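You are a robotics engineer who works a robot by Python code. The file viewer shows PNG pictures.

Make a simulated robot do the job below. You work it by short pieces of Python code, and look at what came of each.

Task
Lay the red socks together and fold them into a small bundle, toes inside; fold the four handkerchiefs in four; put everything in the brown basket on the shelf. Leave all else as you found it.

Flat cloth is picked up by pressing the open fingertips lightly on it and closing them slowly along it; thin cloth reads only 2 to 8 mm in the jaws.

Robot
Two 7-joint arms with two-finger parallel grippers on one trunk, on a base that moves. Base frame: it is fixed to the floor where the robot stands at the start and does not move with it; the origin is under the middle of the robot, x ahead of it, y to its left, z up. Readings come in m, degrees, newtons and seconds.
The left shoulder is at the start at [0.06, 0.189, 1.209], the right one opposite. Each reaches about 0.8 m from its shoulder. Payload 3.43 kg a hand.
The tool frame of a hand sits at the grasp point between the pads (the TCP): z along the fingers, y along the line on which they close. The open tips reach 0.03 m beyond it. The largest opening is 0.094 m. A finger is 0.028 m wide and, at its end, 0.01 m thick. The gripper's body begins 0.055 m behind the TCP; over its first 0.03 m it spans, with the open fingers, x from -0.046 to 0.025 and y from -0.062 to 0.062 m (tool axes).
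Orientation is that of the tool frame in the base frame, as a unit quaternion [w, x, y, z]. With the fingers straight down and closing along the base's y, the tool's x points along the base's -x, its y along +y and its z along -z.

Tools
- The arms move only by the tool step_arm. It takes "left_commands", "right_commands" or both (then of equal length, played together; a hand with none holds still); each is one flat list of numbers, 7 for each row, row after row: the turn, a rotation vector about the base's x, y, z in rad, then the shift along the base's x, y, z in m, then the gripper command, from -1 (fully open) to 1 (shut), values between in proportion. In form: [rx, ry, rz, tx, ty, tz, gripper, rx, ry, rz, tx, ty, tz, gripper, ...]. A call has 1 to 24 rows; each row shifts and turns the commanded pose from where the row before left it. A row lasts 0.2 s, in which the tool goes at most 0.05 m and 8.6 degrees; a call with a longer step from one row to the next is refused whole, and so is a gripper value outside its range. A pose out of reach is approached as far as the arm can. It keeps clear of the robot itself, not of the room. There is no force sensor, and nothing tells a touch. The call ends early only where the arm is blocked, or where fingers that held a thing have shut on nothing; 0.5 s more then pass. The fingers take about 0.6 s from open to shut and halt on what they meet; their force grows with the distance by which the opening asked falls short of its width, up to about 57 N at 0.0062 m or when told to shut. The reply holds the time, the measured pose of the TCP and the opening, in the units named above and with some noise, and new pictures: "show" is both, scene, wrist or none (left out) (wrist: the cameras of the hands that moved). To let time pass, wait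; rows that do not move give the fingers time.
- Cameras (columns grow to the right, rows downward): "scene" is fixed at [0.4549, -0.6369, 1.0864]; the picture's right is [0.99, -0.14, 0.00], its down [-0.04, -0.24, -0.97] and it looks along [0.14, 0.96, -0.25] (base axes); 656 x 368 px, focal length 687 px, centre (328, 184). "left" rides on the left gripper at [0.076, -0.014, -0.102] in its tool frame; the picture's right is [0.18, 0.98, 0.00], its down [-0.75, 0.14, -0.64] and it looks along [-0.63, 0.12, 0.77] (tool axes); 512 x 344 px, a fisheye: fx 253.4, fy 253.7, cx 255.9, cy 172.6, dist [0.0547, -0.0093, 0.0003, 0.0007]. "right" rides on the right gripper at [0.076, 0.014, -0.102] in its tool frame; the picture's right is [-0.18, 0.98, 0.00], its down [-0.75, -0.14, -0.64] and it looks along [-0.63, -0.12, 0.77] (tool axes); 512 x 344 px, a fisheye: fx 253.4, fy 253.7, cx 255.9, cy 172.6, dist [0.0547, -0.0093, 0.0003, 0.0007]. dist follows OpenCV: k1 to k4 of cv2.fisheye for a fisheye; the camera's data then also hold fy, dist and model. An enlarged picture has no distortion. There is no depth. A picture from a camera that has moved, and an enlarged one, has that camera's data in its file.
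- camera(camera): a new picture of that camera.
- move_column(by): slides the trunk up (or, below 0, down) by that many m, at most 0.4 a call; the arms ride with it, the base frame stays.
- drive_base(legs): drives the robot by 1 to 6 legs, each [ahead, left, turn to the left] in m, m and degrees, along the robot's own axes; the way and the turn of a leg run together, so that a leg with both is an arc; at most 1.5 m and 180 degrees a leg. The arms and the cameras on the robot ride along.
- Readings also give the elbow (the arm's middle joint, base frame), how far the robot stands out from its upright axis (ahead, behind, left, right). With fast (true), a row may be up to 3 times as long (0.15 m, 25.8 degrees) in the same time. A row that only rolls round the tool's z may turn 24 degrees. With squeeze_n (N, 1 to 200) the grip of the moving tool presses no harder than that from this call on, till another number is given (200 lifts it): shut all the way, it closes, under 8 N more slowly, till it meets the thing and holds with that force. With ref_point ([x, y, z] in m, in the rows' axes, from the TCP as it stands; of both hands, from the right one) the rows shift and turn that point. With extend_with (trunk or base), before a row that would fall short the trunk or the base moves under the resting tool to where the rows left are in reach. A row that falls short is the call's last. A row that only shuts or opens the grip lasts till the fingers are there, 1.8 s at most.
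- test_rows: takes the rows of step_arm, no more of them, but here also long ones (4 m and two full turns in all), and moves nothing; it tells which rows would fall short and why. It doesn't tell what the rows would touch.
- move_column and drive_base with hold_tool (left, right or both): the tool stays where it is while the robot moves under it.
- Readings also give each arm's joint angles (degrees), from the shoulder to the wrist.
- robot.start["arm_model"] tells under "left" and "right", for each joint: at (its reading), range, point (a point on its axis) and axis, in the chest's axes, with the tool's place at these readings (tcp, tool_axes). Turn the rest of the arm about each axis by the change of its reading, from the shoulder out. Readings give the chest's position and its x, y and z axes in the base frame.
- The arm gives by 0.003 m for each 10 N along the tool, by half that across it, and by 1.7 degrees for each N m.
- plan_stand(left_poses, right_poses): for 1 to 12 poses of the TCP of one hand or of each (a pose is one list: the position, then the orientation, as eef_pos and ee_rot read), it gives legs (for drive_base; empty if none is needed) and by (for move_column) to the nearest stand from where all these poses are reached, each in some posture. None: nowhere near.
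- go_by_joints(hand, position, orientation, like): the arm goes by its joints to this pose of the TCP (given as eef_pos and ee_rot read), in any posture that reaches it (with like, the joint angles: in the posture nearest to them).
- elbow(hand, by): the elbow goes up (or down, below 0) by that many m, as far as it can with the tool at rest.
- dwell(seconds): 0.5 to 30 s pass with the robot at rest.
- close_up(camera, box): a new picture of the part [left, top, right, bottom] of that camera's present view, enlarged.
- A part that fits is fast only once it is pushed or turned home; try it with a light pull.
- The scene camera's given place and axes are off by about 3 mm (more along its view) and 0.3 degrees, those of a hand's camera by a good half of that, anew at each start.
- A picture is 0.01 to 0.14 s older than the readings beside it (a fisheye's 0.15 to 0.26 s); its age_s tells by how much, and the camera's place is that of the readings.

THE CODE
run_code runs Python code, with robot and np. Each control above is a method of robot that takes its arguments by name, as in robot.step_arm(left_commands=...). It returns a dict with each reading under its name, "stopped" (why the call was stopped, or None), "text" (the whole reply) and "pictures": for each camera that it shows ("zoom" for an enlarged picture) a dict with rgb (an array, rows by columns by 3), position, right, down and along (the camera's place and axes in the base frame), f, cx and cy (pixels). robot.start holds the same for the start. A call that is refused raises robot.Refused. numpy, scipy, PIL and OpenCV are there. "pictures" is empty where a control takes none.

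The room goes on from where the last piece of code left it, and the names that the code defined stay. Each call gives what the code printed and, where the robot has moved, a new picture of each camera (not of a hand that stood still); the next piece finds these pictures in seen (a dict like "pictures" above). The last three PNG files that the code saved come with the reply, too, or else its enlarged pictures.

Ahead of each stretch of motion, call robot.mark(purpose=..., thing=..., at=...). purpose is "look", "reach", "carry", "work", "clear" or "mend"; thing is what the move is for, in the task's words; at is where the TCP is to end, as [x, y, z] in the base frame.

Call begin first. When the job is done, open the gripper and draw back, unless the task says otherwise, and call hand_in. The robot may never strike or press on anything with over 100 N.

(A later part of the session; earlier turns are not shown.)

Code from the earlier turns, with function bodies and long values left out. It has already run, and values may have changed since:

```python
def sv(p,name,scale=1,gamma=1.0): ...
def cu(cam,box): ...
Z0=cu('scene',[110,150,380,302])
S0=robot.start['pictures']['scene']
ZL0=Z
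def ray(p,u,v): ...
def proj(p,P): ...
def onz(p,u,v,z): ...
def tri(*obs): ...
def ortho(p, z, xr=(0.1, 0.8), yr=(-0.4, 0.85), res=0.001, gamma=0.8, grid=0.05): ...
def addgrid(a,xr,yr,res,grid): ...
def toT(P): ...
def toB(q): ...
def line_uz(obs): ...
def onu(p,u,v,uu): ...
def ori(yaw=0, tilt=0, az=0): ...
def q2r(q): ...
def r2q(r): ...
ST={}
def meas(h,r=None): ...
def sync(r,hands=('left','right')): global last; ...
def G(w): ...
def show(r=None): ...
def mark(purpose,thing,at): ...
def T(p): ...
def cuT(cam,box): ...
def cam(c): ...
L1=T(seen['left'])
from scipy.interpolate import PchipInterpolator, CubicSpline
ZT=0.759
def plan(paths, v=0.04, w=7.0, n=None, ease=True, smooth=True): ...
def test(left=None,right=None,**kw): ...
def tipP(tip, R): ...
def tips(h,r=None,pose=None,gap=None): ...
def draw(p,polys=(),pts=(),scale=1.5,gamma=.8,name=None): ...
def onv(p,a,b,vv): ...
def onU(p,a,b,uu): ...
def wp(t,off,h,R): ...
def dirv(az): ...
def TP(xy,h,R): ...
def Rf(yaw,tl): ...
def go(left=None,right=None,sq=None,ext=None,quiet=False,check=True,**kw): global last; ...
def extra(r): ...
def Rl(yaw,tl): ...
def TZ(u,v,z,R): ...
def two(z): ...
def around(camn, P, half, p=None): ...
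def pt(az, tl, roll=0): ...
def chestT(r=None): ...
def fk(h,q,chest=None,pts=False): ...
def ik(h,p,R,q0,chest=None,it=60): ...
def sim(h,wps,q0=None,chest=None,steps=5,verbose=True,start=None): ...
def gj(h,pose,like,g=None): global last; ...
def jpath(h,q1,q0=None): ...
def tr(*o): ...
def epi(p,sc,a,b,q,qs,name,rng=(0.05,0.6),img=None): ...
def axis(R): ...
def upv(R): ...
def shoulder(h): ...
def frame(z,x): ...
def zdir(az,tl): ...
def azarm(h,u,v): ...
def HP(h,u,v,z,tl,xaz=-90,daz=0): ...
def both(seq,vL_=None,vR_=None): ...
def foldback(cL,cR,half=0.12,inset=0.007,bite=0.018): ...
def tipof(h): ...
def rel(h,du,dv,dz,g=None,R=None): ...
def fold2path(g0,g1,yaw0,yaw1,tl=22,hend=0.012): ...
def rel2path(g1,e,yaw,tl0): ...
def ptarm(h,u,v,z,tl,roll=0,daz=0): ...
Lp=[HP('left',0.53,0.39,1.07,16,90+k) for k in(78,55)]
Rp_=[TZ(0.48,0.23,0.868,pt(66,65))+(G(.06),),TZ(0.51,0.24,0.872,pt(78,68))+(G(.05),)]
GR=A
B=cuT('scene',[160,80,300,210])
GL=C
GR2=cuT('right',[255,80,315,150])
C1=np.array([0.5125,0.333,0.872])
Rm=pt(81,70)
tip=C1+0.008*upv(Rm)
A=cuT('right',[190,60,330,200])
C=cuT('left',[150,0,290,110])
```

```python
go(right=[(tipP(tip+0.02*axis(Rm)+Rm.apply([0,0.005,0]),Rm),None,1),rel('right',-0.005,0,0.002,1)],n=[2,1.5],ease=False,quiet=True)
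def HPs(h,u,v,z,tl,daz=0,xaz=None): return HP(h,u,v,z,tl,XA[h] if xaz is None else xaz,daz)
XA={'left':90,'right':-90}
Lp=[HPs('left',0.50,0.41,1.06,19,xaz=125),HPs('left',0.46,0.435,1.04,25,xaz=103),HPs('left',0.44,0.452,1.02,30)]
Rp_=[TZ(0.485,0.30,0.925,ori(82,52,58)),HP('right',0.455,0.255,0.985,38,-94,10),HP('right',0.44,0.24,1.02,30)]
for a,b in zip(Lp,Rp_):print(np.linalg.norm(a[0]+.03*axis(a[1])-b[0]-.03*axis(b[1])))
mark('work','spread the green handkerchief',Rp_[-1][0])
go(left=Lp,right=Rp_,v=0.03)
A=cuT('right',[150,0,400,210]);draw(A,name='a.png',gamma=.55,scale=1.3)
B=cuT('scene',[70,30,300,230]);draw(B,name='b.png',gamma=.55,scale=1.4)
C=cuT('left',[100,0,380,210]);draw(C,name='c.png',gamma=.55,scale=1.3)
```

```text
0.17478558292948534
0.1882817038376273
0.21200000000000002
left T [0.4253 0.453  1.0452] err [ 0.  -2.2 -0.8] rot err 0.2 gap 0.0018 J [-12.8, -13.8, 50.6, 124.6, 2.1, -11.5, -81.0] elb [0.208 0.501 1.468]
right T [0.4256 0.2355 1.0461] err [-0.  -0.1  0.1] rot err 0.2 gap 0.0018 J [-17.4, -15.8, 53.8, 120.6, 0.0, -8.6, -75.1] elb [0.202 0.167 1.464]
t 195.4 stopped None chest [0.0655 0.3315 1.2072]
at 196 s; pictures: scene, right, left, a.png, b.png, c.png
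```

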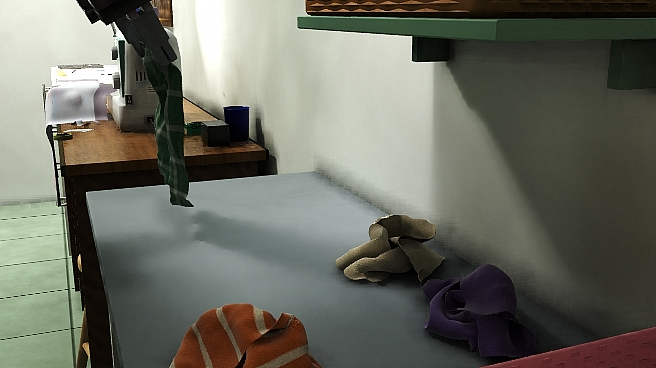

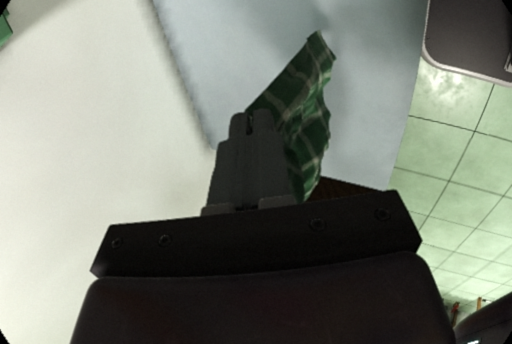

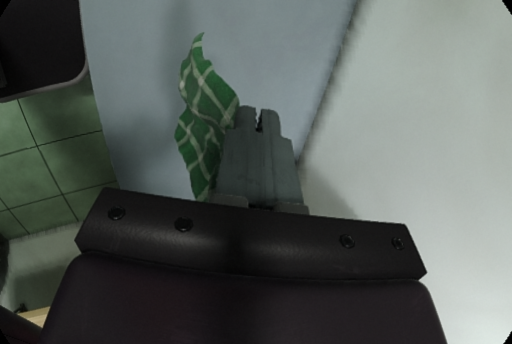

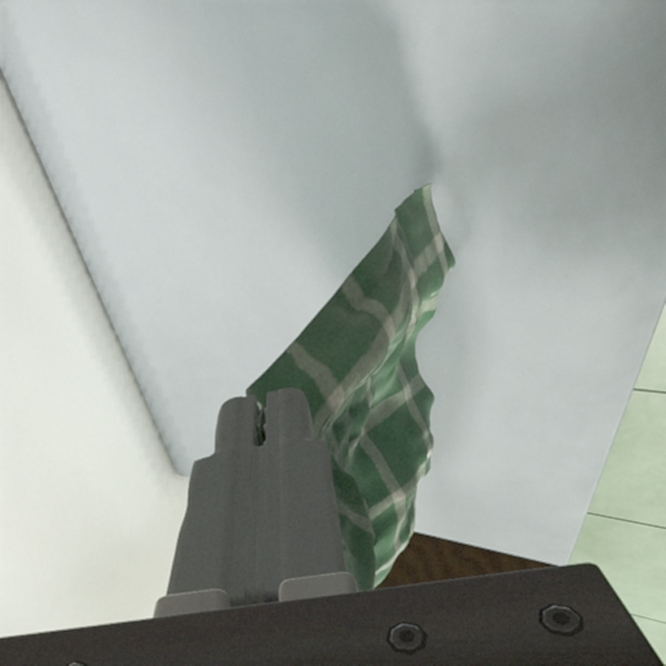

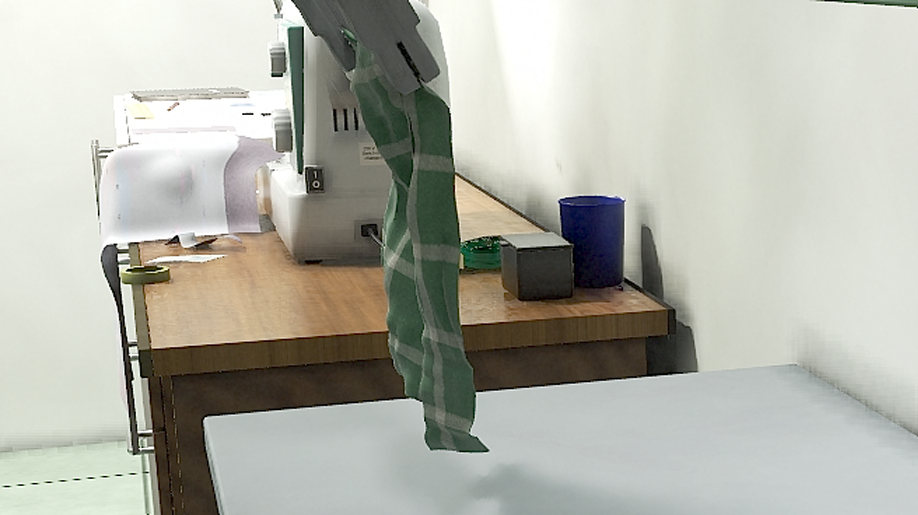

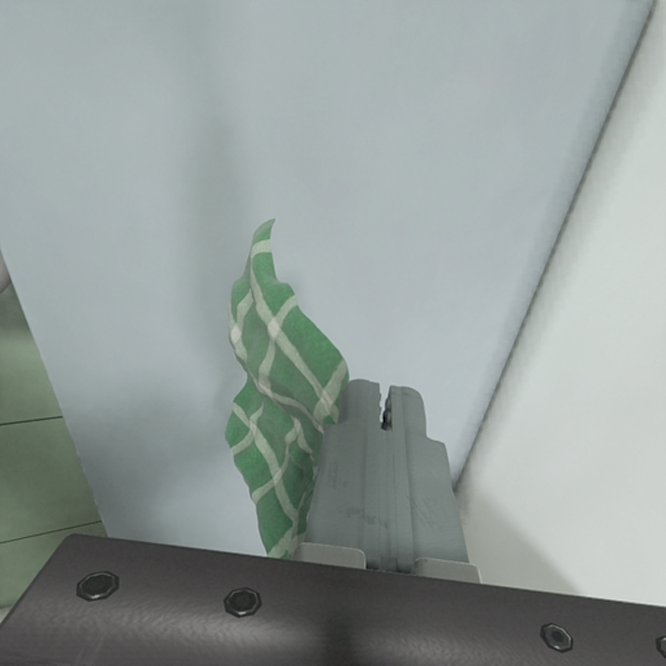

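```python
print(onz(C,272/1.3,218/1.3,0.81))
vL,vR=0.456,0.238
seq=[(0.455,0.995,30),(0.50,0.955,24),(0.57,0.905,15),(0.64,0.86,12)]
Lp=[HPs('left',u,vL,z,tl,daz=dz) for (u,z,_),tl,dz in zip(seq,[36,42,44,44],[15,35,45,48])]
Rp_=[HPs('right',u,vR,z,tl) for u,z,tl in seq]
sim('left',Lp)
mark('work','lay out the green handkerchief',[0.64,vR,0.89])
go(left=Lp,right=Rp_,v=0.03)
def bottomview(xr=(0.40,0.66),yr=(0.18,0.52),lbox=[20,0,250,220],rbox=[290,10,490,220]):
    A=cuT('right',rbox);C=cuT('left',lbox);B=cuT('scene',[130,110,340,260]);draw(B,name='b.png',gamma=.55,scale=1.6)
    sv(np.hstack([ortho(C,.764,xr,yr,0.0005,gamma=.6,grid=.02),ortho(A,.764,xr,yr,0.0005,gamma=.6,grid=.02)]),'a.png');return A,B,C
A,B,C=bottomview()
```

```text
[0.4782 0.4463 0.81  ]
left [0.437 0.455 1.019] q [ -21.   -4.   51.  123.   32.  -28. -101.] err 0.0001 wrist [0.317 0.446 1.185] elb [0.247 0.473 1.447]
left [0.482 0.447 0.977] q [ -29.   19.   45.  111.   60.  -39. -116.] err 0.0000 wrist [0.358 0.389 1.13 ] elb [0.307 0.417 1.396]
left [0.553 0.444 0.927] q [ -27.   42.   34.   93.   76.  -40. -134.] err 0.0000 wrist [0.439 0.358 1.074] elb [0.362 0.398 1.333]
left [0.624 0.442 0.882] q [ -23.   61.   23.   76.   88.  -39. -153.] err 0.0000 wrist [0.517 0.349 1.029] elb [0.399 0.4   1.27 ]
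left T [0.6227 0.4392 0.8805] err [-1.5 -3.2 -1.1] rot err 0.2 gap 0.0018 J [-24.0, 60.6, 21.9, 77.6, 86.9, -39.2, -151.1] elb [0.398 0.397 1.272]
right T [0.6334 0.2371 0.8892] err [-0.4  0.2 -0.1] rot err 0.3 gap 0.0018 J [-10.7, 51.0, 33.2, 59.5, 0.3, 24.0, -80.1] elb [0.404 0.194 1.289]
t 198.5 stopped None chest [0.0669 0.3314 1.207 ]
at 198 s; pictures: scene, right, left, b.png, a.png
```

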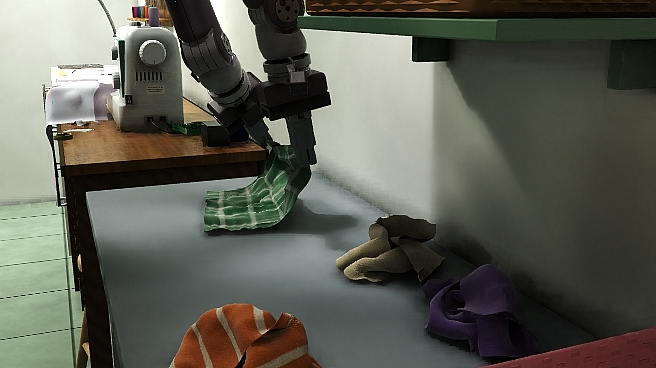

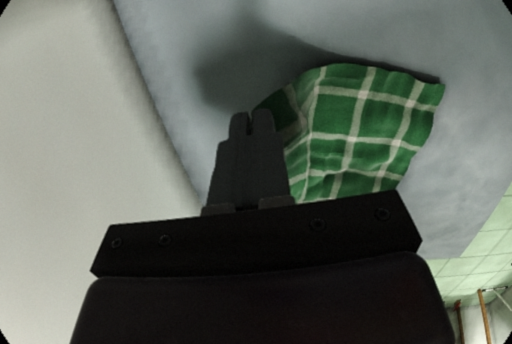

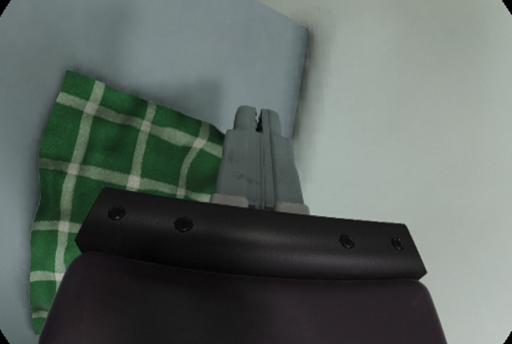

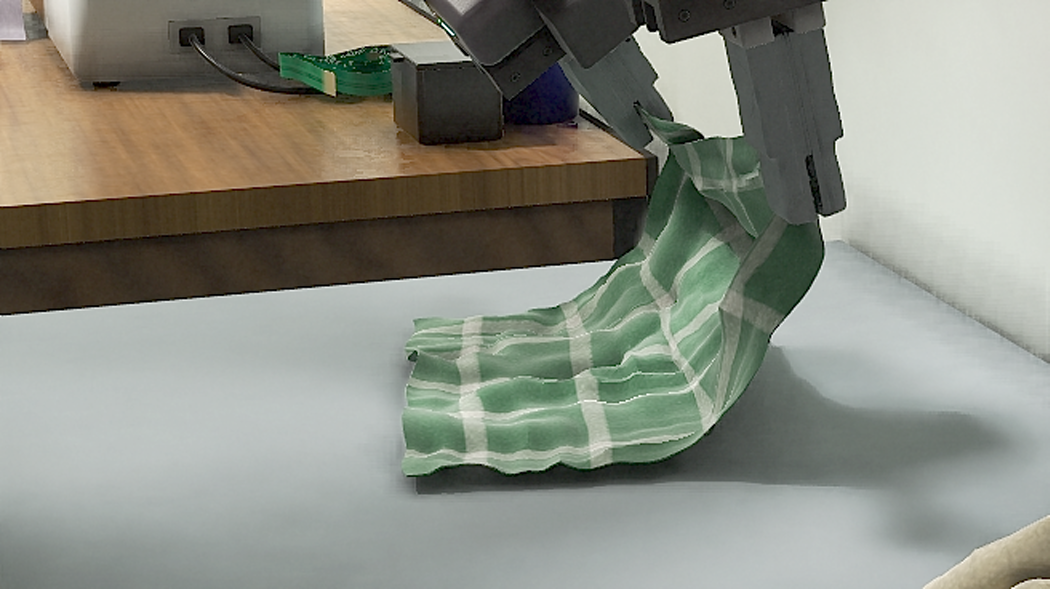

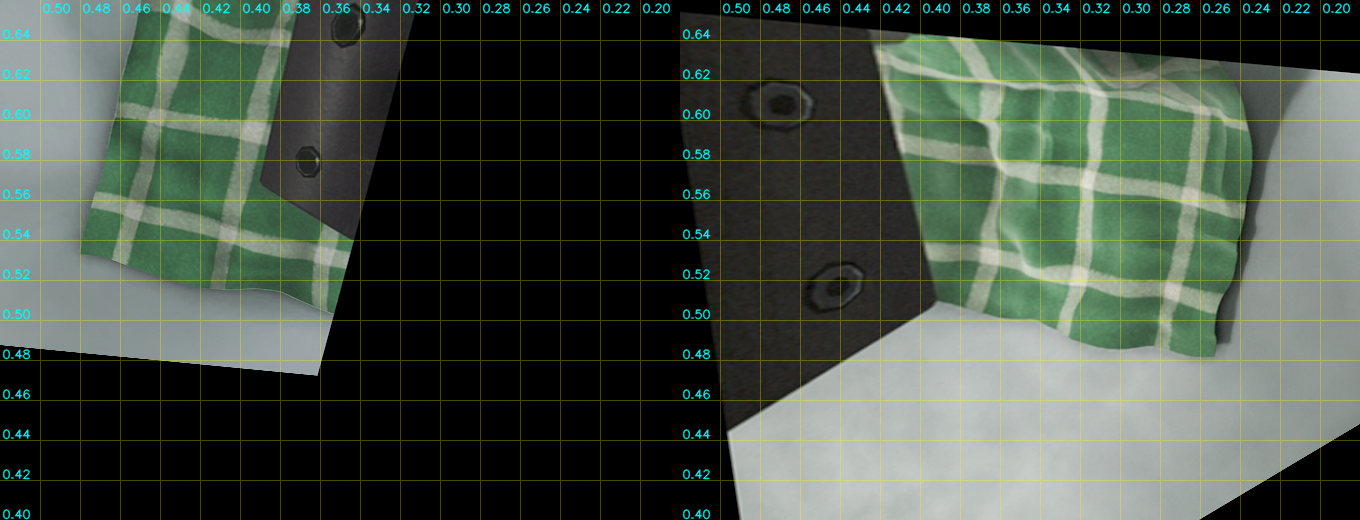

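```python
def lowz(pose,gap=0.002):
    p,R=pose[:2]
    body=np.array([[x,y,z] for x in(-.046,.025) for y in(-.062,.062) for z in(-.055,-.085)])
    fing=np.array([[x,y,.03] for x in(-.014,.014) for y in(-gap/2-.01,gap/2+.01)])
    return round(float((p+R.apply(body))[:,2].min()-ZT),4),round(float((p+R.apply(fing))[:,2].min()-ZT),4),round(float((p+R.apply([.08,0,-.1]))[2]-.03-ZT),3)
def foldback(cL,cR,half=0.12,inset=(0.007,0.007),bite=(0.014,0.014),lean=(None,None),hend=(0.013,0.013),tlend=(50,50)):
    cL=np.array(cL);cR=np.array(cR);ev=(cL-cR)/np.linalg.norm(cL-cR);eu=np.array([ev[1],-ev[0]]);rot=np.degrees(np.arctan2(eu[1],eu[0]))
    out={}
    for i,(h,c,sg) in enumerate((('left',cL,-1),('right',cR,1))):
        c=c+sg*inset[i]*ev;W_=[]
        for a,hh,tl,k in[(half-0.005,half-0.028,22,0),(half*0.62,half*0.66,33,0),(bite[i]+0.018,0.045,44,0.25),(bite[i],hend[i],tlend[i],0.6)]:
            q=c+a*eu
            if lean[i] is None: W_.append(HP(h,q[0],q[1],ZT+hh,tl,XA[h]+rot,daz=k*(rot-azarm(h,*q))))
            else: W_.append(HP(h,q[0],q[1],ZT+hh,max(tl,42),XA[h]+rot,daz=rot+lean[i]-azarm(h,*q)))
        out[h]=W_;print(h,'clearances',lowz(W_[-1]))
    return out
fb=foldback([0.533,0.480],[0.482,0.253],inset=(0.004,0.007),bite=(0.006,0.014),lean=(33,None),hend=(0.016,0.013),tlend=(47,50))
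sim('left',fb['left']);sim('right',fb['right'])
mark('work','fold the green handkerchief in half',fb['right'][-1][0])
go(**fb,v=0.022)
def foldview():
    A=cuT('right',[130,0,380,200]);C=cuT('left',[130,0,380,200]);sv(np.hstack([draw(C,gamma=.55,scale=1.2),draw(A,gamma=.55,scale=1.2)]),'a.png')
    B=cuT('scene',[130,150,320,260]);draw(B,name='b.png',gamma=.55,scale=1.6);return A,B,C
A,B,C=foldview()
```

```text
left clearances (0.0189, 0.0045, 0.098)
right clearances (0.018, 0.0032, 0.058)
left [0.626 0.444 0.873] q [ -18.   53.   33.   79.   53.  -31. -134.] err 0.0000 wrist [0.497 0.396 1.026] elb [0.399 0.429 1.278]
left [0.586 0.453 0.86 ] q [ -19.   49.   40.   82.   46.  -36. -124.] err 0.0002 wrist [0.457 0.405 1.013] elb [0.39  0.428 1.276]
left [0.536 0.464 0.826] q [ -21.   51.   49.   83.   39.  -46. -113.] err 0.0000 wrist [0.403 0.414 0.973] elb [0.382 0.422 1.245]
left [0.517 0.467 0.795] q [ -22.   58.   51.   78.   39.  -53. -108.] err 0.0001 wrist [0.377 0.415 0.935] elb [0.377 0.415 1.208]
right [0.585 0.232 0.879] q [-11.  39.  46.  73.   4.  -1. -72.] err 0.0001 wrist [0.509 0.218 1.069] elb [0.381 0.192 1.308]
right [0.54  0.24  0.863] q [-13.  33.  61.  79.   0. -25. -68.] err 0.0001 wrist [0.432 0.214 1.035] elb [0.36  0.197 1.298]
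right [0.494 0.25  0.826] q [-21.  39.  71.  76.  11. -50. -73.] err 0.0000 wrist [0.353 0.228 0.973] elb [0.347 0.225 1.246]
right [0.474 0.257 0.791] q [-31.  50.  72.  68.  28. -59. -76.] err 0.0000 wrist [0.317 0.259 0.923] elb [0.328 0.266 1.195]
left T [0.5167 0.4652 0.7947] err [-0.7 -2.  -0.8] rot err 0.4 gap 0.0018 J [-23.0, 55.9, 54.0, 76.8, 39.4, -51.9, -108.1] elb [0.373 0.414 1.208]
right T [0.4741 0.2581 0.792 ] err [-0.1  1.   0.7] rot err 0.1 gap 0.0018 J [-31.6, 50.6, 69.9, 70.4, 28.3, -59.6, -75.6] elb [0.331 0.269 1.197]
t 201.3 stopped None chest [0.0663 0.3317 1.2058]
at 201 s; pictures: scene, right, left, a.png, b.png
```

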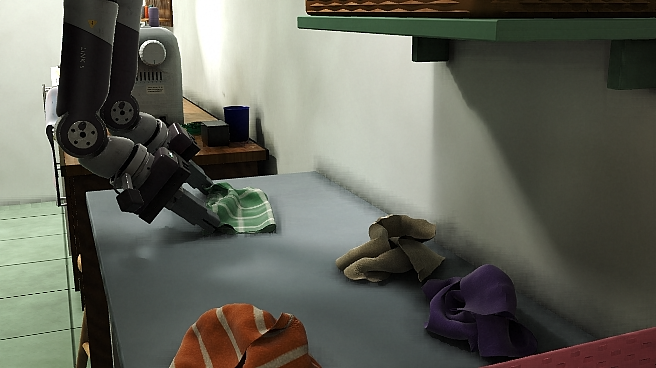

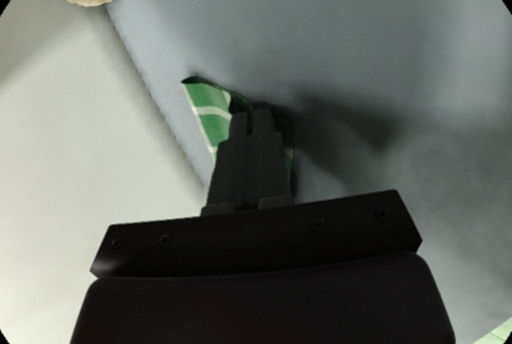

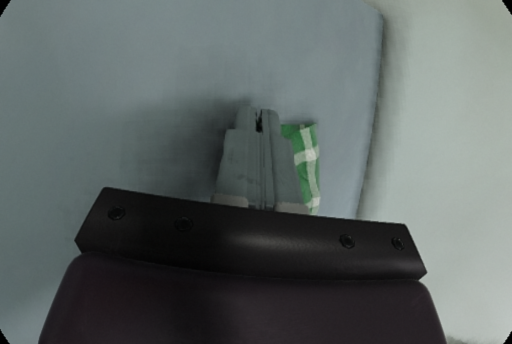

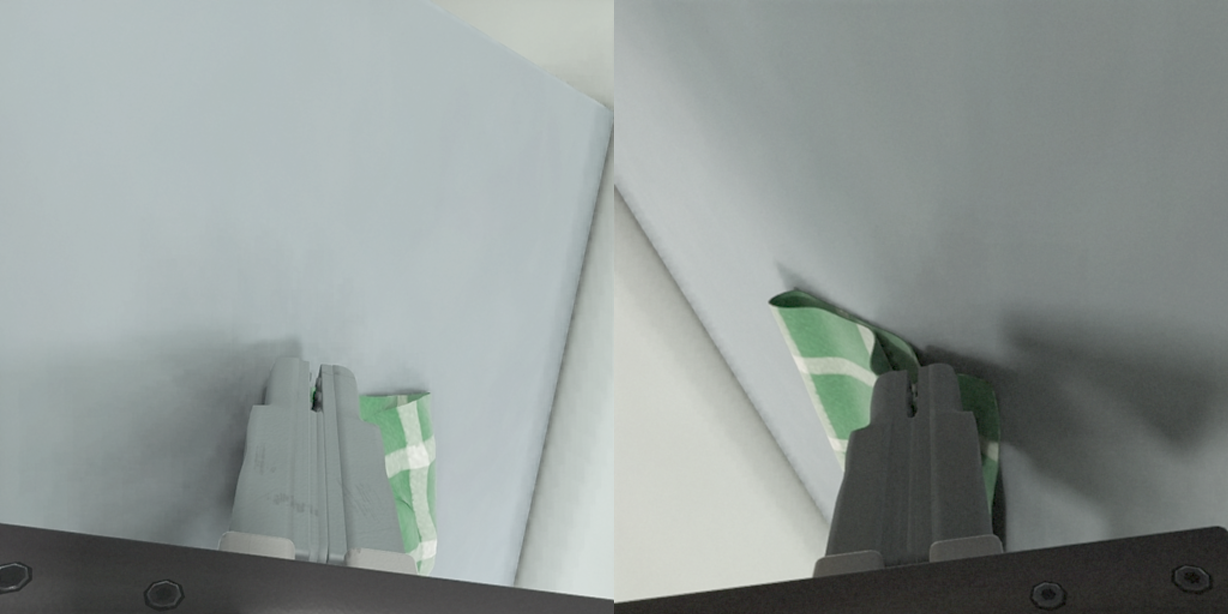

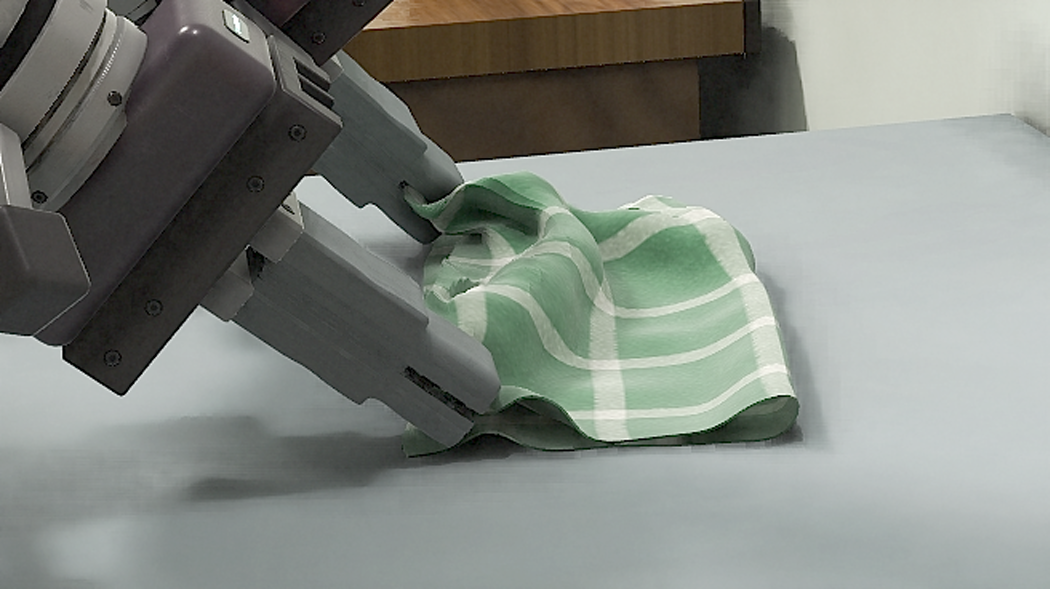

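```python
def release1(eu,back=0.004):
    def seq(h):return [rel(h,*(-back*eu),-0.001,1),rel(h,*(-(back+.001)*eu),0.003,G(.013)),rel(h,*(-(back+.007)*eu),0.005,G(.014)),rel(h,*(-(back+.035)*eu),0.018,G(.016))]
    go(left=seq('left'),right=seq('right'),n=[1,2,2,2.5],quiet=True)
mark('clear','green handkerchief',[0.47,0.2,0.88])
release1(dirv(-13),0.003)
Lp=[HP('left',0.52,0.475,0.83,30,110),HP('left',0.555,0.465,0.85,8,145),TZ(0.57,0.455,0.84,ori(-13))+(G(.034),)]
Rp_=[HP('right',0.46,0.21,0.84,30,-125),HP('right',0.455,0.11,0.875,12,-160),TZ(0.44,0.02,0.89,ori(0))+(G(.04),)]
mark('reach','left end of the green handkerchief',[0.59,0.455,0.79])
go(left=Lp,right=Rp_,v=0.035)
def stripview(xr=(0.45,0.68),yr=(0.19,0.51)):
    C=cuT('left',[0,0,330,190]);A=cuT('right',[330,0,512,200]);B=cuT('scene',[160,165,320,255]);draw(B,name='b.png',gamma=.55,scale=1.6)
    sv(np.hstack([ortho(C,.764,xr,yr,0.0005,gamma=.6,grid=.02),ortho(A,.764,xr,yr,0.0005,gamma=.6,grid=.02)]),'a.png');return A,B,C
A,B,C=stripview()
```

```text
Traceback (most recent call last):
  File "code93", line 10, in <module>
    go(left=Lp,right=Rp_,v=0.035)
    ~~^^^^^^^^^^^^^^^^^^^^^^^^^^^
  File "code30", line 12, in go
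    raise RuntimeError('not moved: '+t['text'])
RuntimeError: not moved: left hand would fall short: row 12, 13, 14, 15 (row 12: the arm can't take that pose from this posture; short by 0.006 m and 6.0 degrees; another posture of the arm reaches the last pose; with extend_with the robot looks for a place from which the rows are in reach)
at 203 s; pictures: scene, right, left
```

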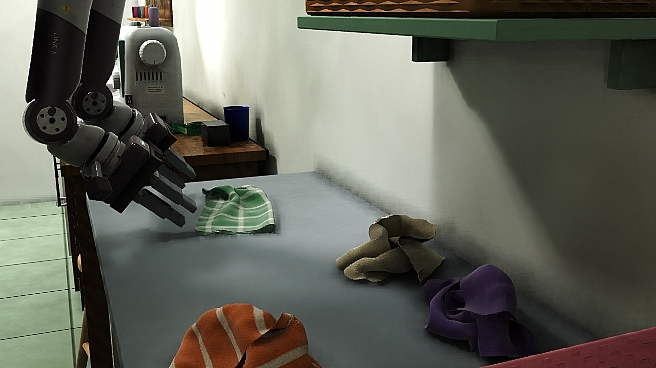

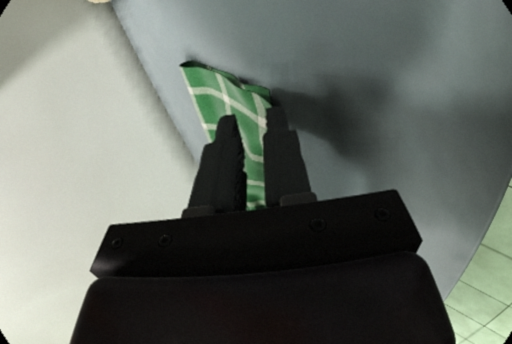

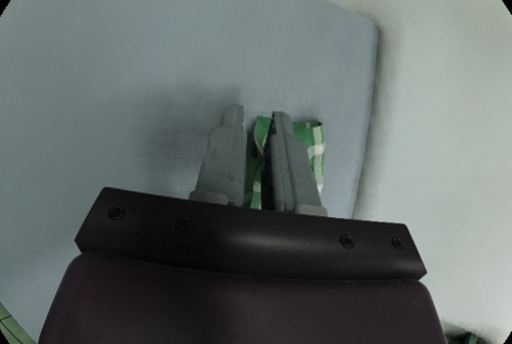

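```python
def wrap(a):return (a+180)%360-180
def params(h):
    t=tipof(h);R=ST[h][1];z=axis(R);tl=np.degrees(np.arccos(np.clip(-z[2],-1,1)));az=np.degrees(np.arctan2(z[1],z[0]))
    y=R.apply([0,1.,0]);x=R.apply([1.,0,0]);xh=np.cross(y,[0,0,-1.]);xh*=np.sign(xh@x)
    return [*t,tl,np.degrees(np.arctan2(xh[1],xh[0])),wrap(az-azarm(h,*t[:2])) if tl>0.5 else 0.,ST[h][2]]
def PP(h,seq,sub=4):
    # seq of (u,v,z,tilt,xaz,daz,grip); dense waypoints interpolated in these parameters
    cur=params(h);Q=[cur]
    for q in seq:
        q=list(q)+[0,None][len(q)-5:];q[4]=cur[4]+wrap(q[4]-cur[4])
        if q[6] is None:q[6]=cur[6]
        Q.append(q);cur=q
    Q=np.array(Q,float);f=PchipInterpolator(np.arange(len(Q)),Q) if len(Q)>2 else (lambda t:Q[0]+(Q[1]-Q[0])*t)
    out=[]
    for t in np.arange(1,sub*len(seq)+1)/sub:
        q=f(t);out.append(HP(h,*q[:6])+(float(q[6]),))
    return out
print(params('left'),params('right'))
Lp=PP('left',[(0.52,0.475,0.83,32,110),(0.555,0.465,0.85,10,145),(0.57,0.455,0.84,0,167,0,G(.034))])
Rp_=PP('right',[(0.46,0.21,0.84,32,-125),(0.455,0.11,0.875,12,-160),(0.44,0.02,0.89,0,180,0,G(.04))])
go(left=Lp,right=Rp_,v=0.035)
def stripview(xr=(0.45,0.68),yr=(0.19,0.51)):
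    C=cuT('left',[0,0,330,190]);A=cuT('right',[330,0,512,200]);B=cuT('scene',[160,165,320,255]);draw(B,name='b.png',gamma=.55,scale=1.6)
    sv(np.hstack([ortho(C,.764,xr,yr,0.0005,gamma=.6,grid=.02),ortho(A,.764,xr,yr,0.0005,gamma=.6,grid=.02)]),'a.png');return A,B,C
A,B,C=stripview()
```

```text
[np.float64(0.5009511885762148), np.float64(0.48333019294917984), np.float64(0.793), np.float64(46.99999999999999), np.float64(77.33763593714254), np.float64(25.92864330809641), 0.6595744680851063] [np.float64(0.4601678774513905), np.float64(0.26530901628121273), np.float64(0.79), np.float64(49.99999999999998), np.float64(-102.66236406285746), np.float64(-20.81376601117779), 0.6595744680851063]
left T [0.57   0.4523 0.8692] err [ 0.  -2.7 -0.8] rot err 0.5 gap 0.034 J [-8.7, 55.7, 20.3, 76.8, -1.1, 27.0, -3.1] elb [0.416 0.475 1.3  ]
right T [0.4393 0.0189 0.9199] err [-0.7 -1.1 -0.1] rot err 0.3 gap 0.0395 J [21.4, 23.8, 45.4, 93.9, 0.5, 16.9, -22.1] elb [0.333 0.06  1.375]
t 207.8 stopped None chest [0.0669 0.3308 1.2059]
at 208 s; pictures: scene, right, left, b.png, a.png
```

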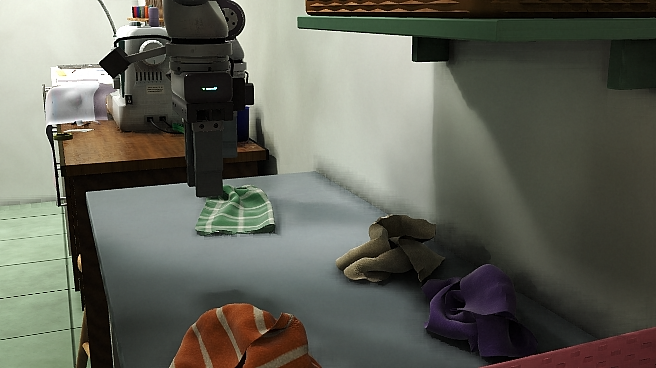

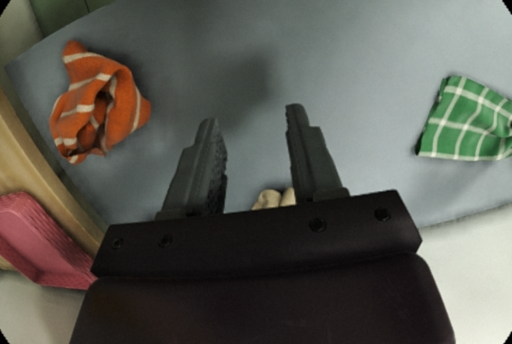

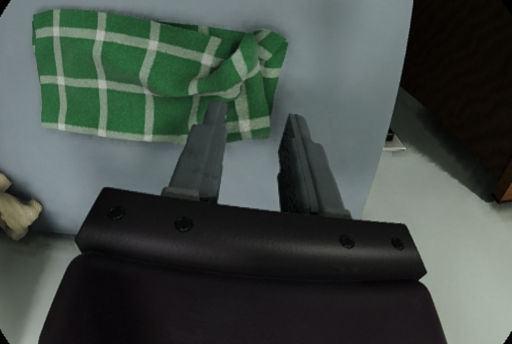

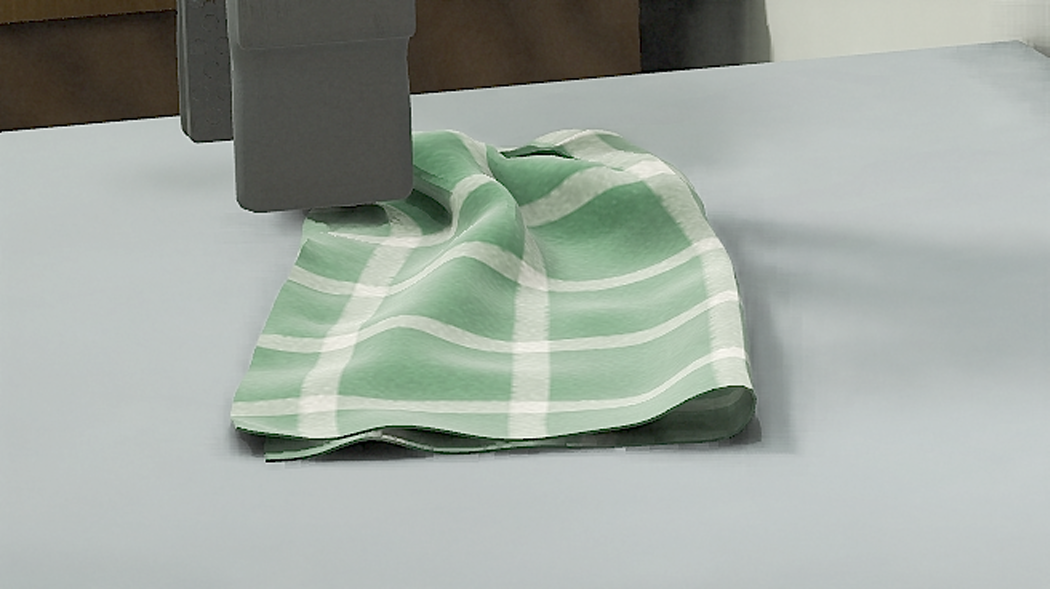

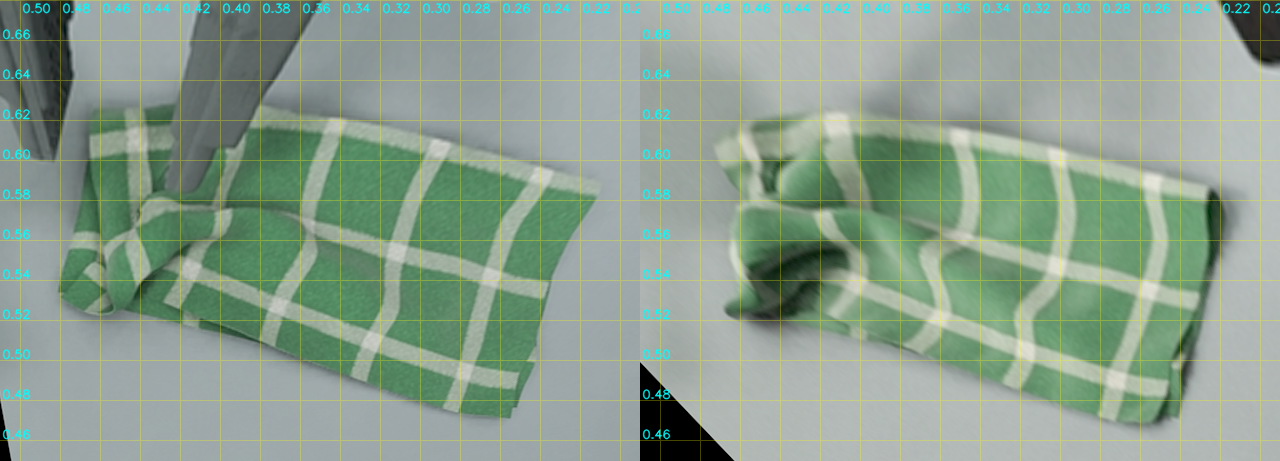

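```python
GL=cuT('left',[180,10,300,130]);sv(GL,'a.png',1.9,.6)
GR=cuT('right',[460,70,512,170]);sv(GR,'b.png',1.5,.6)
GS=cuT('scene',[200,175,275,220]);sv(GS,'c.png',1.6,.7)
```

```text
at 208 s; pictures: a.png, b.png, c.png
```

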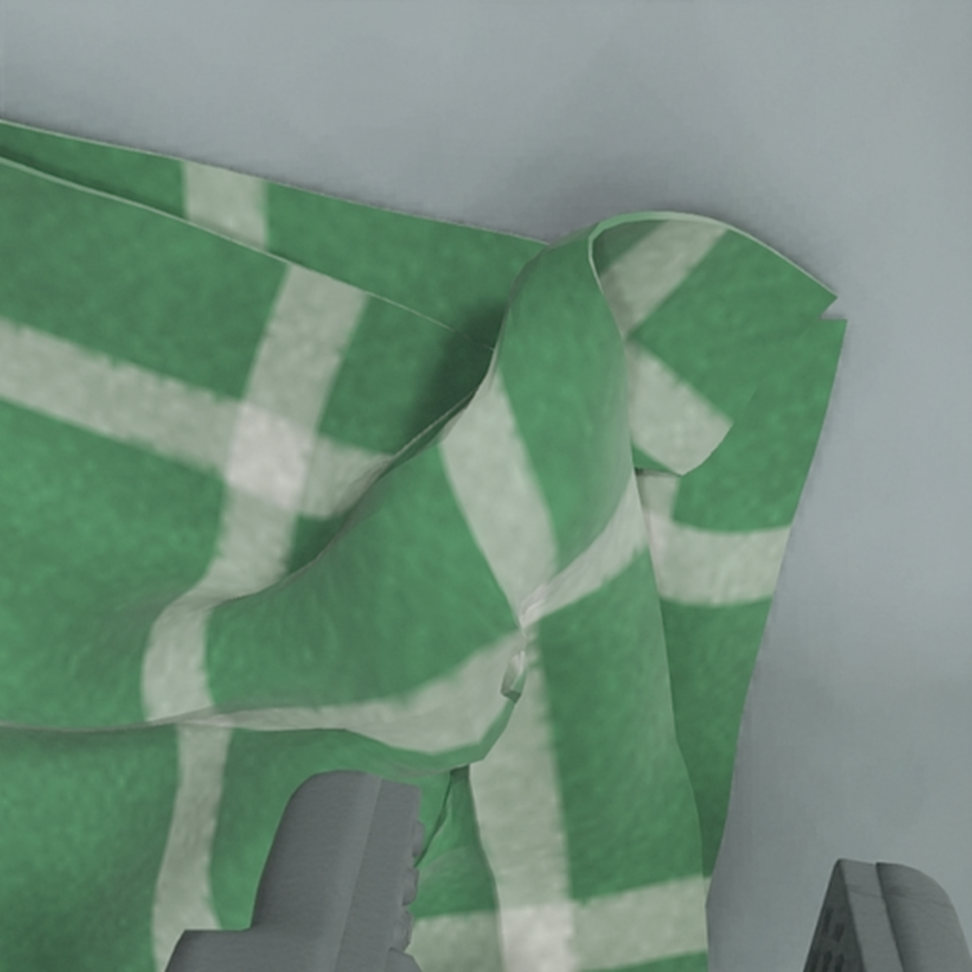

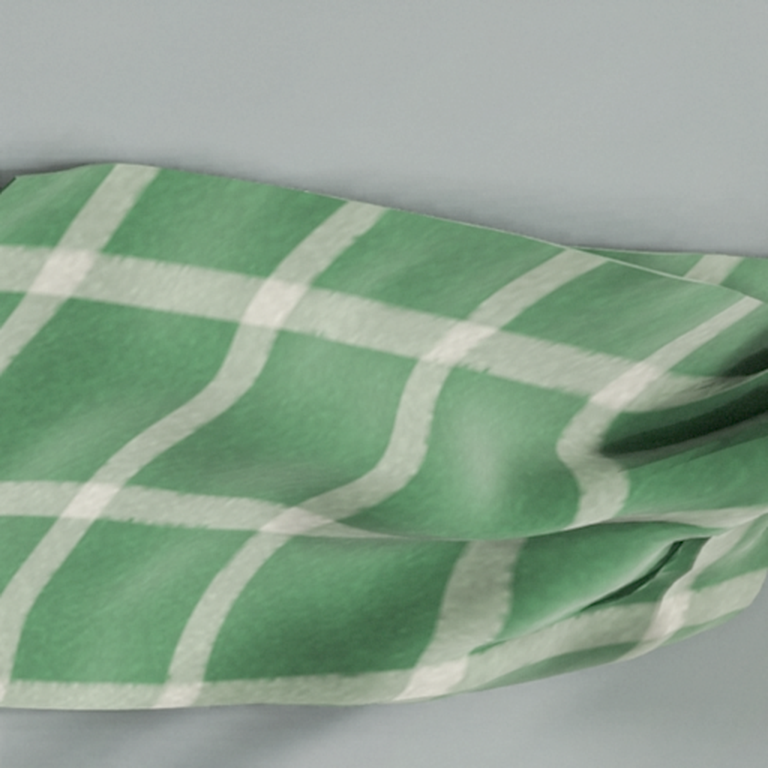

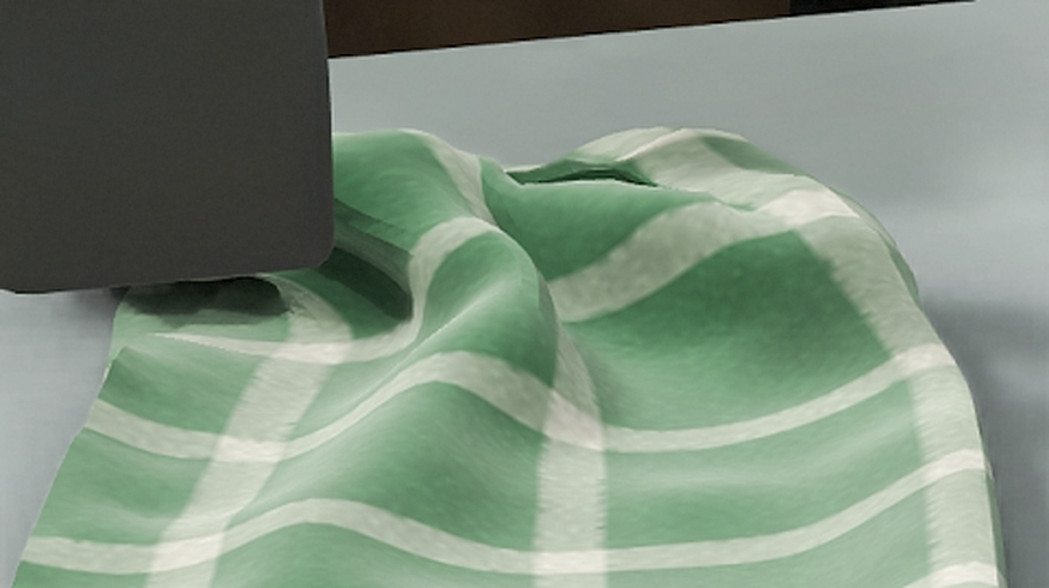

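```python
S0T=T(S0)
print('desk far corner',tr((T(Z0),1.5,567,2),(T(ZL0),1.5,640,702)))
L1T=L1
print('desk front corner',tr((S0T,1,66,166),(L1,1,503,2)))
for uv in[(600,222),(625,340),(640,480),(520,620),(835,297)]:
    print(uv,[onz(GL,uv[0]/1.9,uv[1]/1.9,z)[:2].round(3) for z in(0.765,0.78,0.79)])
print('apex',tr((GL,1.9,480,755),(GS,1.6,415,130)))
```

```text
desk far corner (array([0.7482, 0.837 , 0.7593]), [0.0004, 0.0004])
desk front corner (array([0.3185, 0.9094, 0.7338]), [0.0215, 0.0215])
(600, 222) [array([0.524, 0.455]), array([0.521, 0.455]), array([0.52 , 0.455])]
(625, 340) [array([0.535, 0.457]), array([0.532, 0.457]), array([0.53 , 0.457])]
(640, 480) [array([0.55 , 0.458]), array([0.546, 0.458]), array([0.543, 0.458])]
(520, 620) [array([0.565, 0.443]), array([0.56 , 0.444]), array([0.556, 0.444])]
(835, 297) [array([0.532, 0.48 ]), array([0.529, 0.478]), array([0.527, 0.477])]
apex (array([0.5687, 0.4389, 0.7872]), [0.0037, 0.0037])
at 208 s; pictures: none, as the robot has not moved
```

```python
Rm=ori(25,58,-65)
mark('mend','green handkerchief twisted corner',[0.55,0.46,0.79])
Lp=PP('left',[(0.555,0.48,0.835,30,185,0,G(.024))])+[TZ(0.54,0.495,0.815,ori(18,45,-35)),TZ(0.533,0.497,0.795,Rm)+(G(.02),)]
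sim('left',Lp[3:]);print(lowz(Lp[-1],.02))
go(left=Lp,v=0.03)
GL2=cuT('left',[170,0,350,170]);draw(GL2,name='a.png',gamma=.6,scale=1.9)
```

```text
left [0.54  0.481 0.861] q [ -5.  31.  61.  79.  -0. -22.  12.] err 0.0001 wrist [0.438 0.491 1.038] elb [0.364 0.497 1.301]
left [0.523 0.507 0.836] q [ 14.  44.  58.  79. -48. -46.  52.] err 0.0001 wrist [0.404 0.59  0.981] elb [0.376 0.583 1.252]
left [0.522 0.52  0.811] q [ 26.  70.  35.  68. -95. -58.  98.] err 0.0000 wrist [0.449 0.678 0.92 ] elb [0.389 0.648 1.184]
(0.0285, 0.019, 0.075)
left T [0.5221 0.5179 0.8105] err [-0.2 -2.1 -0.4] rot err 0.5 gap 0.021 J [25.7, 63.9, 47.8, 58.4, -96.8, -58.2, 101.4] elb [0.375 0.64  1.182]
right T [0.4392 0.0197 0.9203] err [-0.8 -0.3  0.3] rot err 0.2 gap 0.0395 J [21.2, 24.4, 43.5, 95.4, 0.1, 16.7, -21.6] elb [0.334 0.06  1.375]
t 211.8 stopped None chest [0.0666 0.3315 1.2028]
at 212 s; pictures: scene, left, a.png
```

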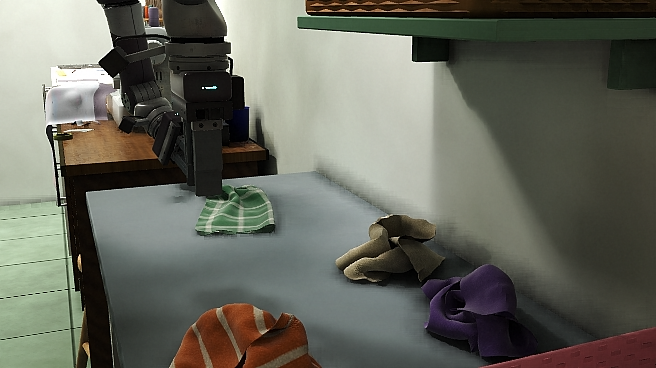

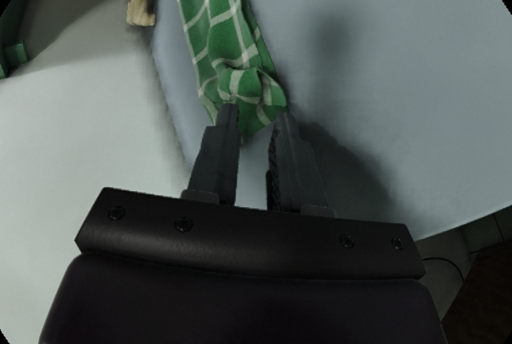

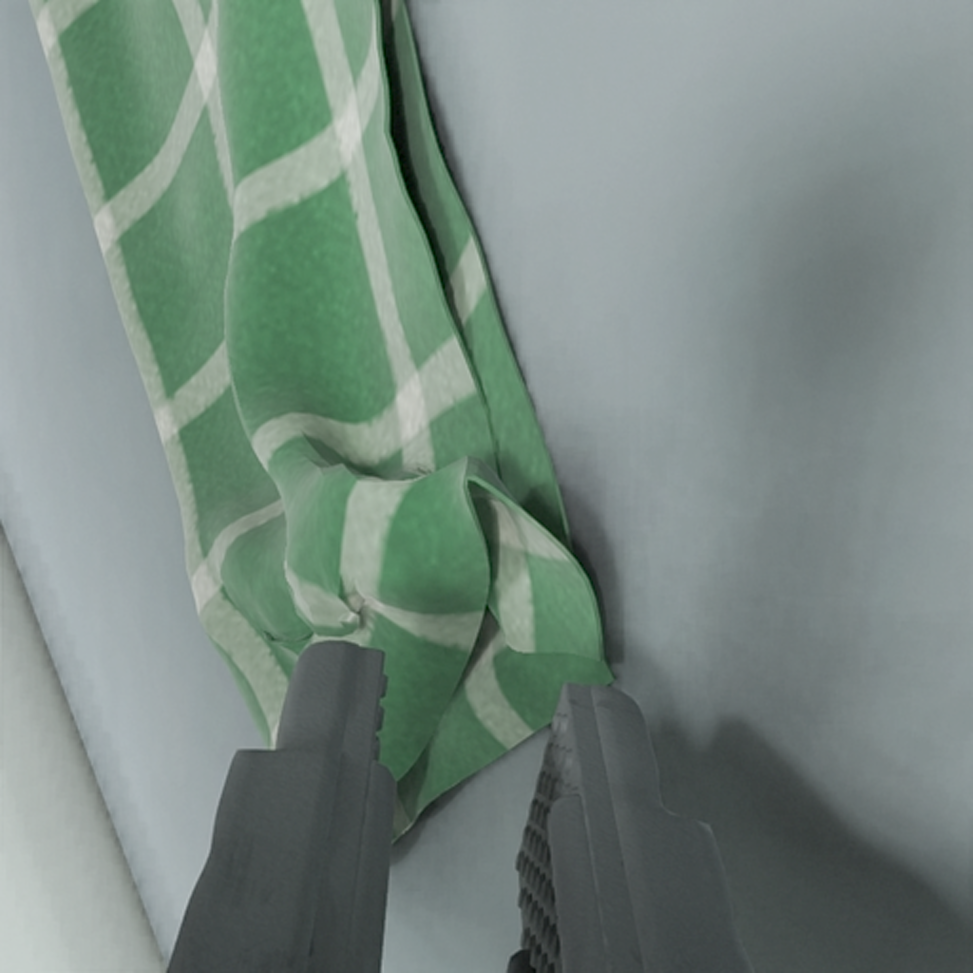

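```python
print('loop top',tr((GL,1.9,592,238),(GL2,1.9,468,480)))
print('rim mid',tr((GL,1.9,625,345),(GL2,1.9,489,560)))
print('stripe a',tr((GL,1.9,638,478),(GL2,1.9,484,612)),'stripe b',tr((GL,1.9,648,550),(GL2,1.9,473,648)))
print('cross',tr((GL,1.9,522,622),(GL2,1.9,362,608)))
print('corner',tr((GL,1.9,835,297),(GL2,1.9,612,680)))
print('kink',tr((GL,1.9,685,472),(GL2,1.9,505,650)))
print('rim low',tr((GL,1.9,678,745),(GL2,1.9,432,740)))
print('ridge',tr((GL,1.9,440,445),(GL2,1.9,358,478)),tr((GL,1.9,495,372),(GL2,1.9,408,482)))
```

```text
loop top (array([0.5236, 0.4544, 0.779 ]), [0.0009, 0.0009])
rim mid (array([0.5354, 0.4579, 0.771 ]), [0.0016, 0.0016])
stripe a (array([0.5496, 0.4581, 0.7653]), [0.0003, 0.0003]) stripe b (array([0.5581, 0.459 , 0.7639]), [0.0003, 0.0003])
cross (array([0.5617, 0.4447, 0.7784]), [0.0012, 0.0012])
corner (array([0.5342, 0.4822, 0.7606]), [0.0022, 0.0022])
kink (array([0.5504, 0.4644, 0.7635]), [0.0013, 0.0013])
rim low (array([0.5826, 0.4619, 0.7632]), [0.0002, 0.0002])
ridge (array([0.5406, 0.4374, 0.7836]), [0.0005, 0.0005]) (array([0.535 , 0.4436, 0.7795]), [0.0007, 0.0007])
at 212 s; pictures: none, as the robot has not moved
```

```python
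Rv=ori(-15)
Lp=[TZ(0.54,0.485,0.815,ori(12,42,-30))]
out=Lp+[HP('left',0.538,0.465,0.818,25,178)+(G(.034),),HP('left',0.536,0.457,0.812,16,173),HP('left',0.535,0.452,0.806,8,169),TZ(0.534,0.449,0.80,Rv),TZ(0.533,0.448,0.769,Rv)]
go(left=out,v=0.02)
A=cuT('left',[190,30,330,170]);draw(A,name='a.png',gamma=.6,scale=1.5)
```

```text
left T [0.5332 0.4454 0.7976] err [ 0.2 -2.6 -1.4] rot err 0.5 gap 0.035 J [-10.4, 52.1, 51.2, 52.6, -0.7, 24.1, -4.1] elb [0.392 0.471 1.237]
right T [0.4394 0.0193 0.9197] err [-0.6 -0.7 -0.3] rot err 0.3 gap 0.0395 J [21.2, 23.6, 47.2, 92.4, 0.1, 16.8, -21.6] elb [0.333 0.061 1.375]
t 215.9 stopped None chest [0.0669 0.3308 1.2096]
at 216 s; pictures: scene, left, a.png
```

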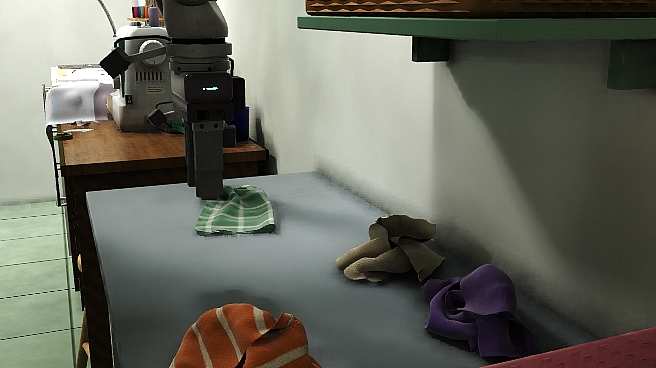

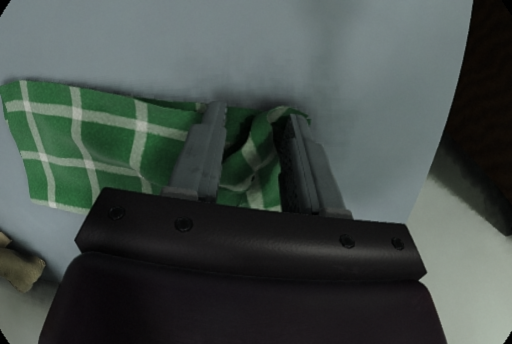

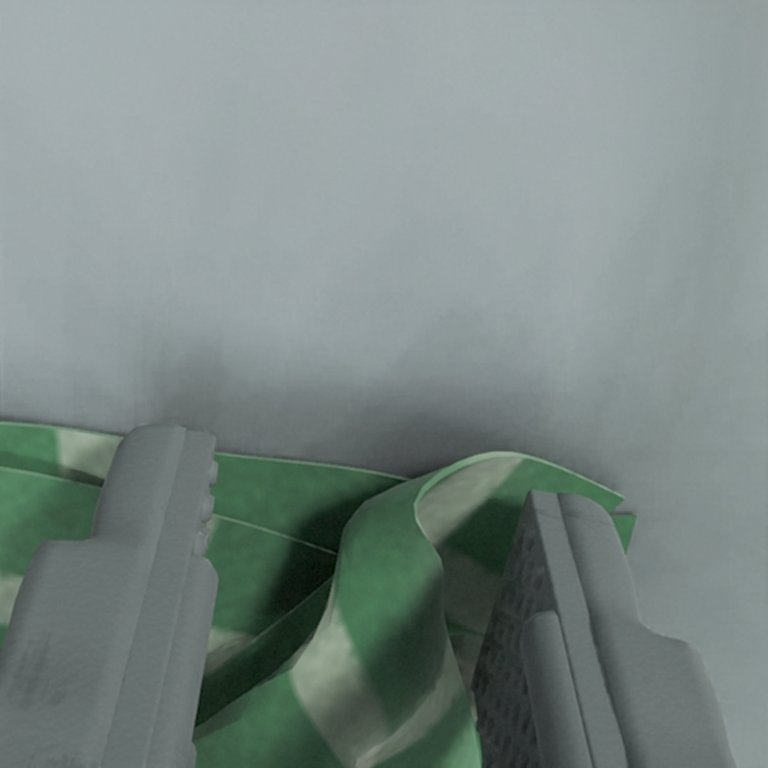

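```python
go(left=[TZ(0.533,0.449,0.769,Rv)+(G(.006),),TZ(0.534,0.450,0.772,Rv)+(1,)],n=[2,2],ease=False,quiet=True)
go(left=[TZ(0.55,0.451,0.81,Rv),TZ(0.595,0.45,0.835,ori(-15,10,-10))],v=0.02)
A=cuT('left',[170,20,350,200]);draw(A,name='a.png',gamma=.6,scale=1.5)
GS=cuT('scene',[190,140,300,240]);sv(GS,'c.png',1.6,.7)
```

```text
left T [0.591  0.4485 0.8644] err [ 1.2 -2.4 -0.1] rot err 0.3 gap 0.002 J [-8.6, 43.1, 50.5, 55.2, -0.1, 21.2, -6.1] elb [0.387 0.48  1.281]
right T [0.4392 0.0194 0.92  ] err [-0.8 -0.6  0. ] rot err 0.2 gap 0.0395 J [21.2, 23.6, 47.1, 92.4, 0.1, 16.8, -21.6] elb [0.333 0.061 1.375]
t 219.2 stopped None chest [0.0666 0.3309 1.2095]
at 219 s; pictures: scene, left, a.png, c.png
```

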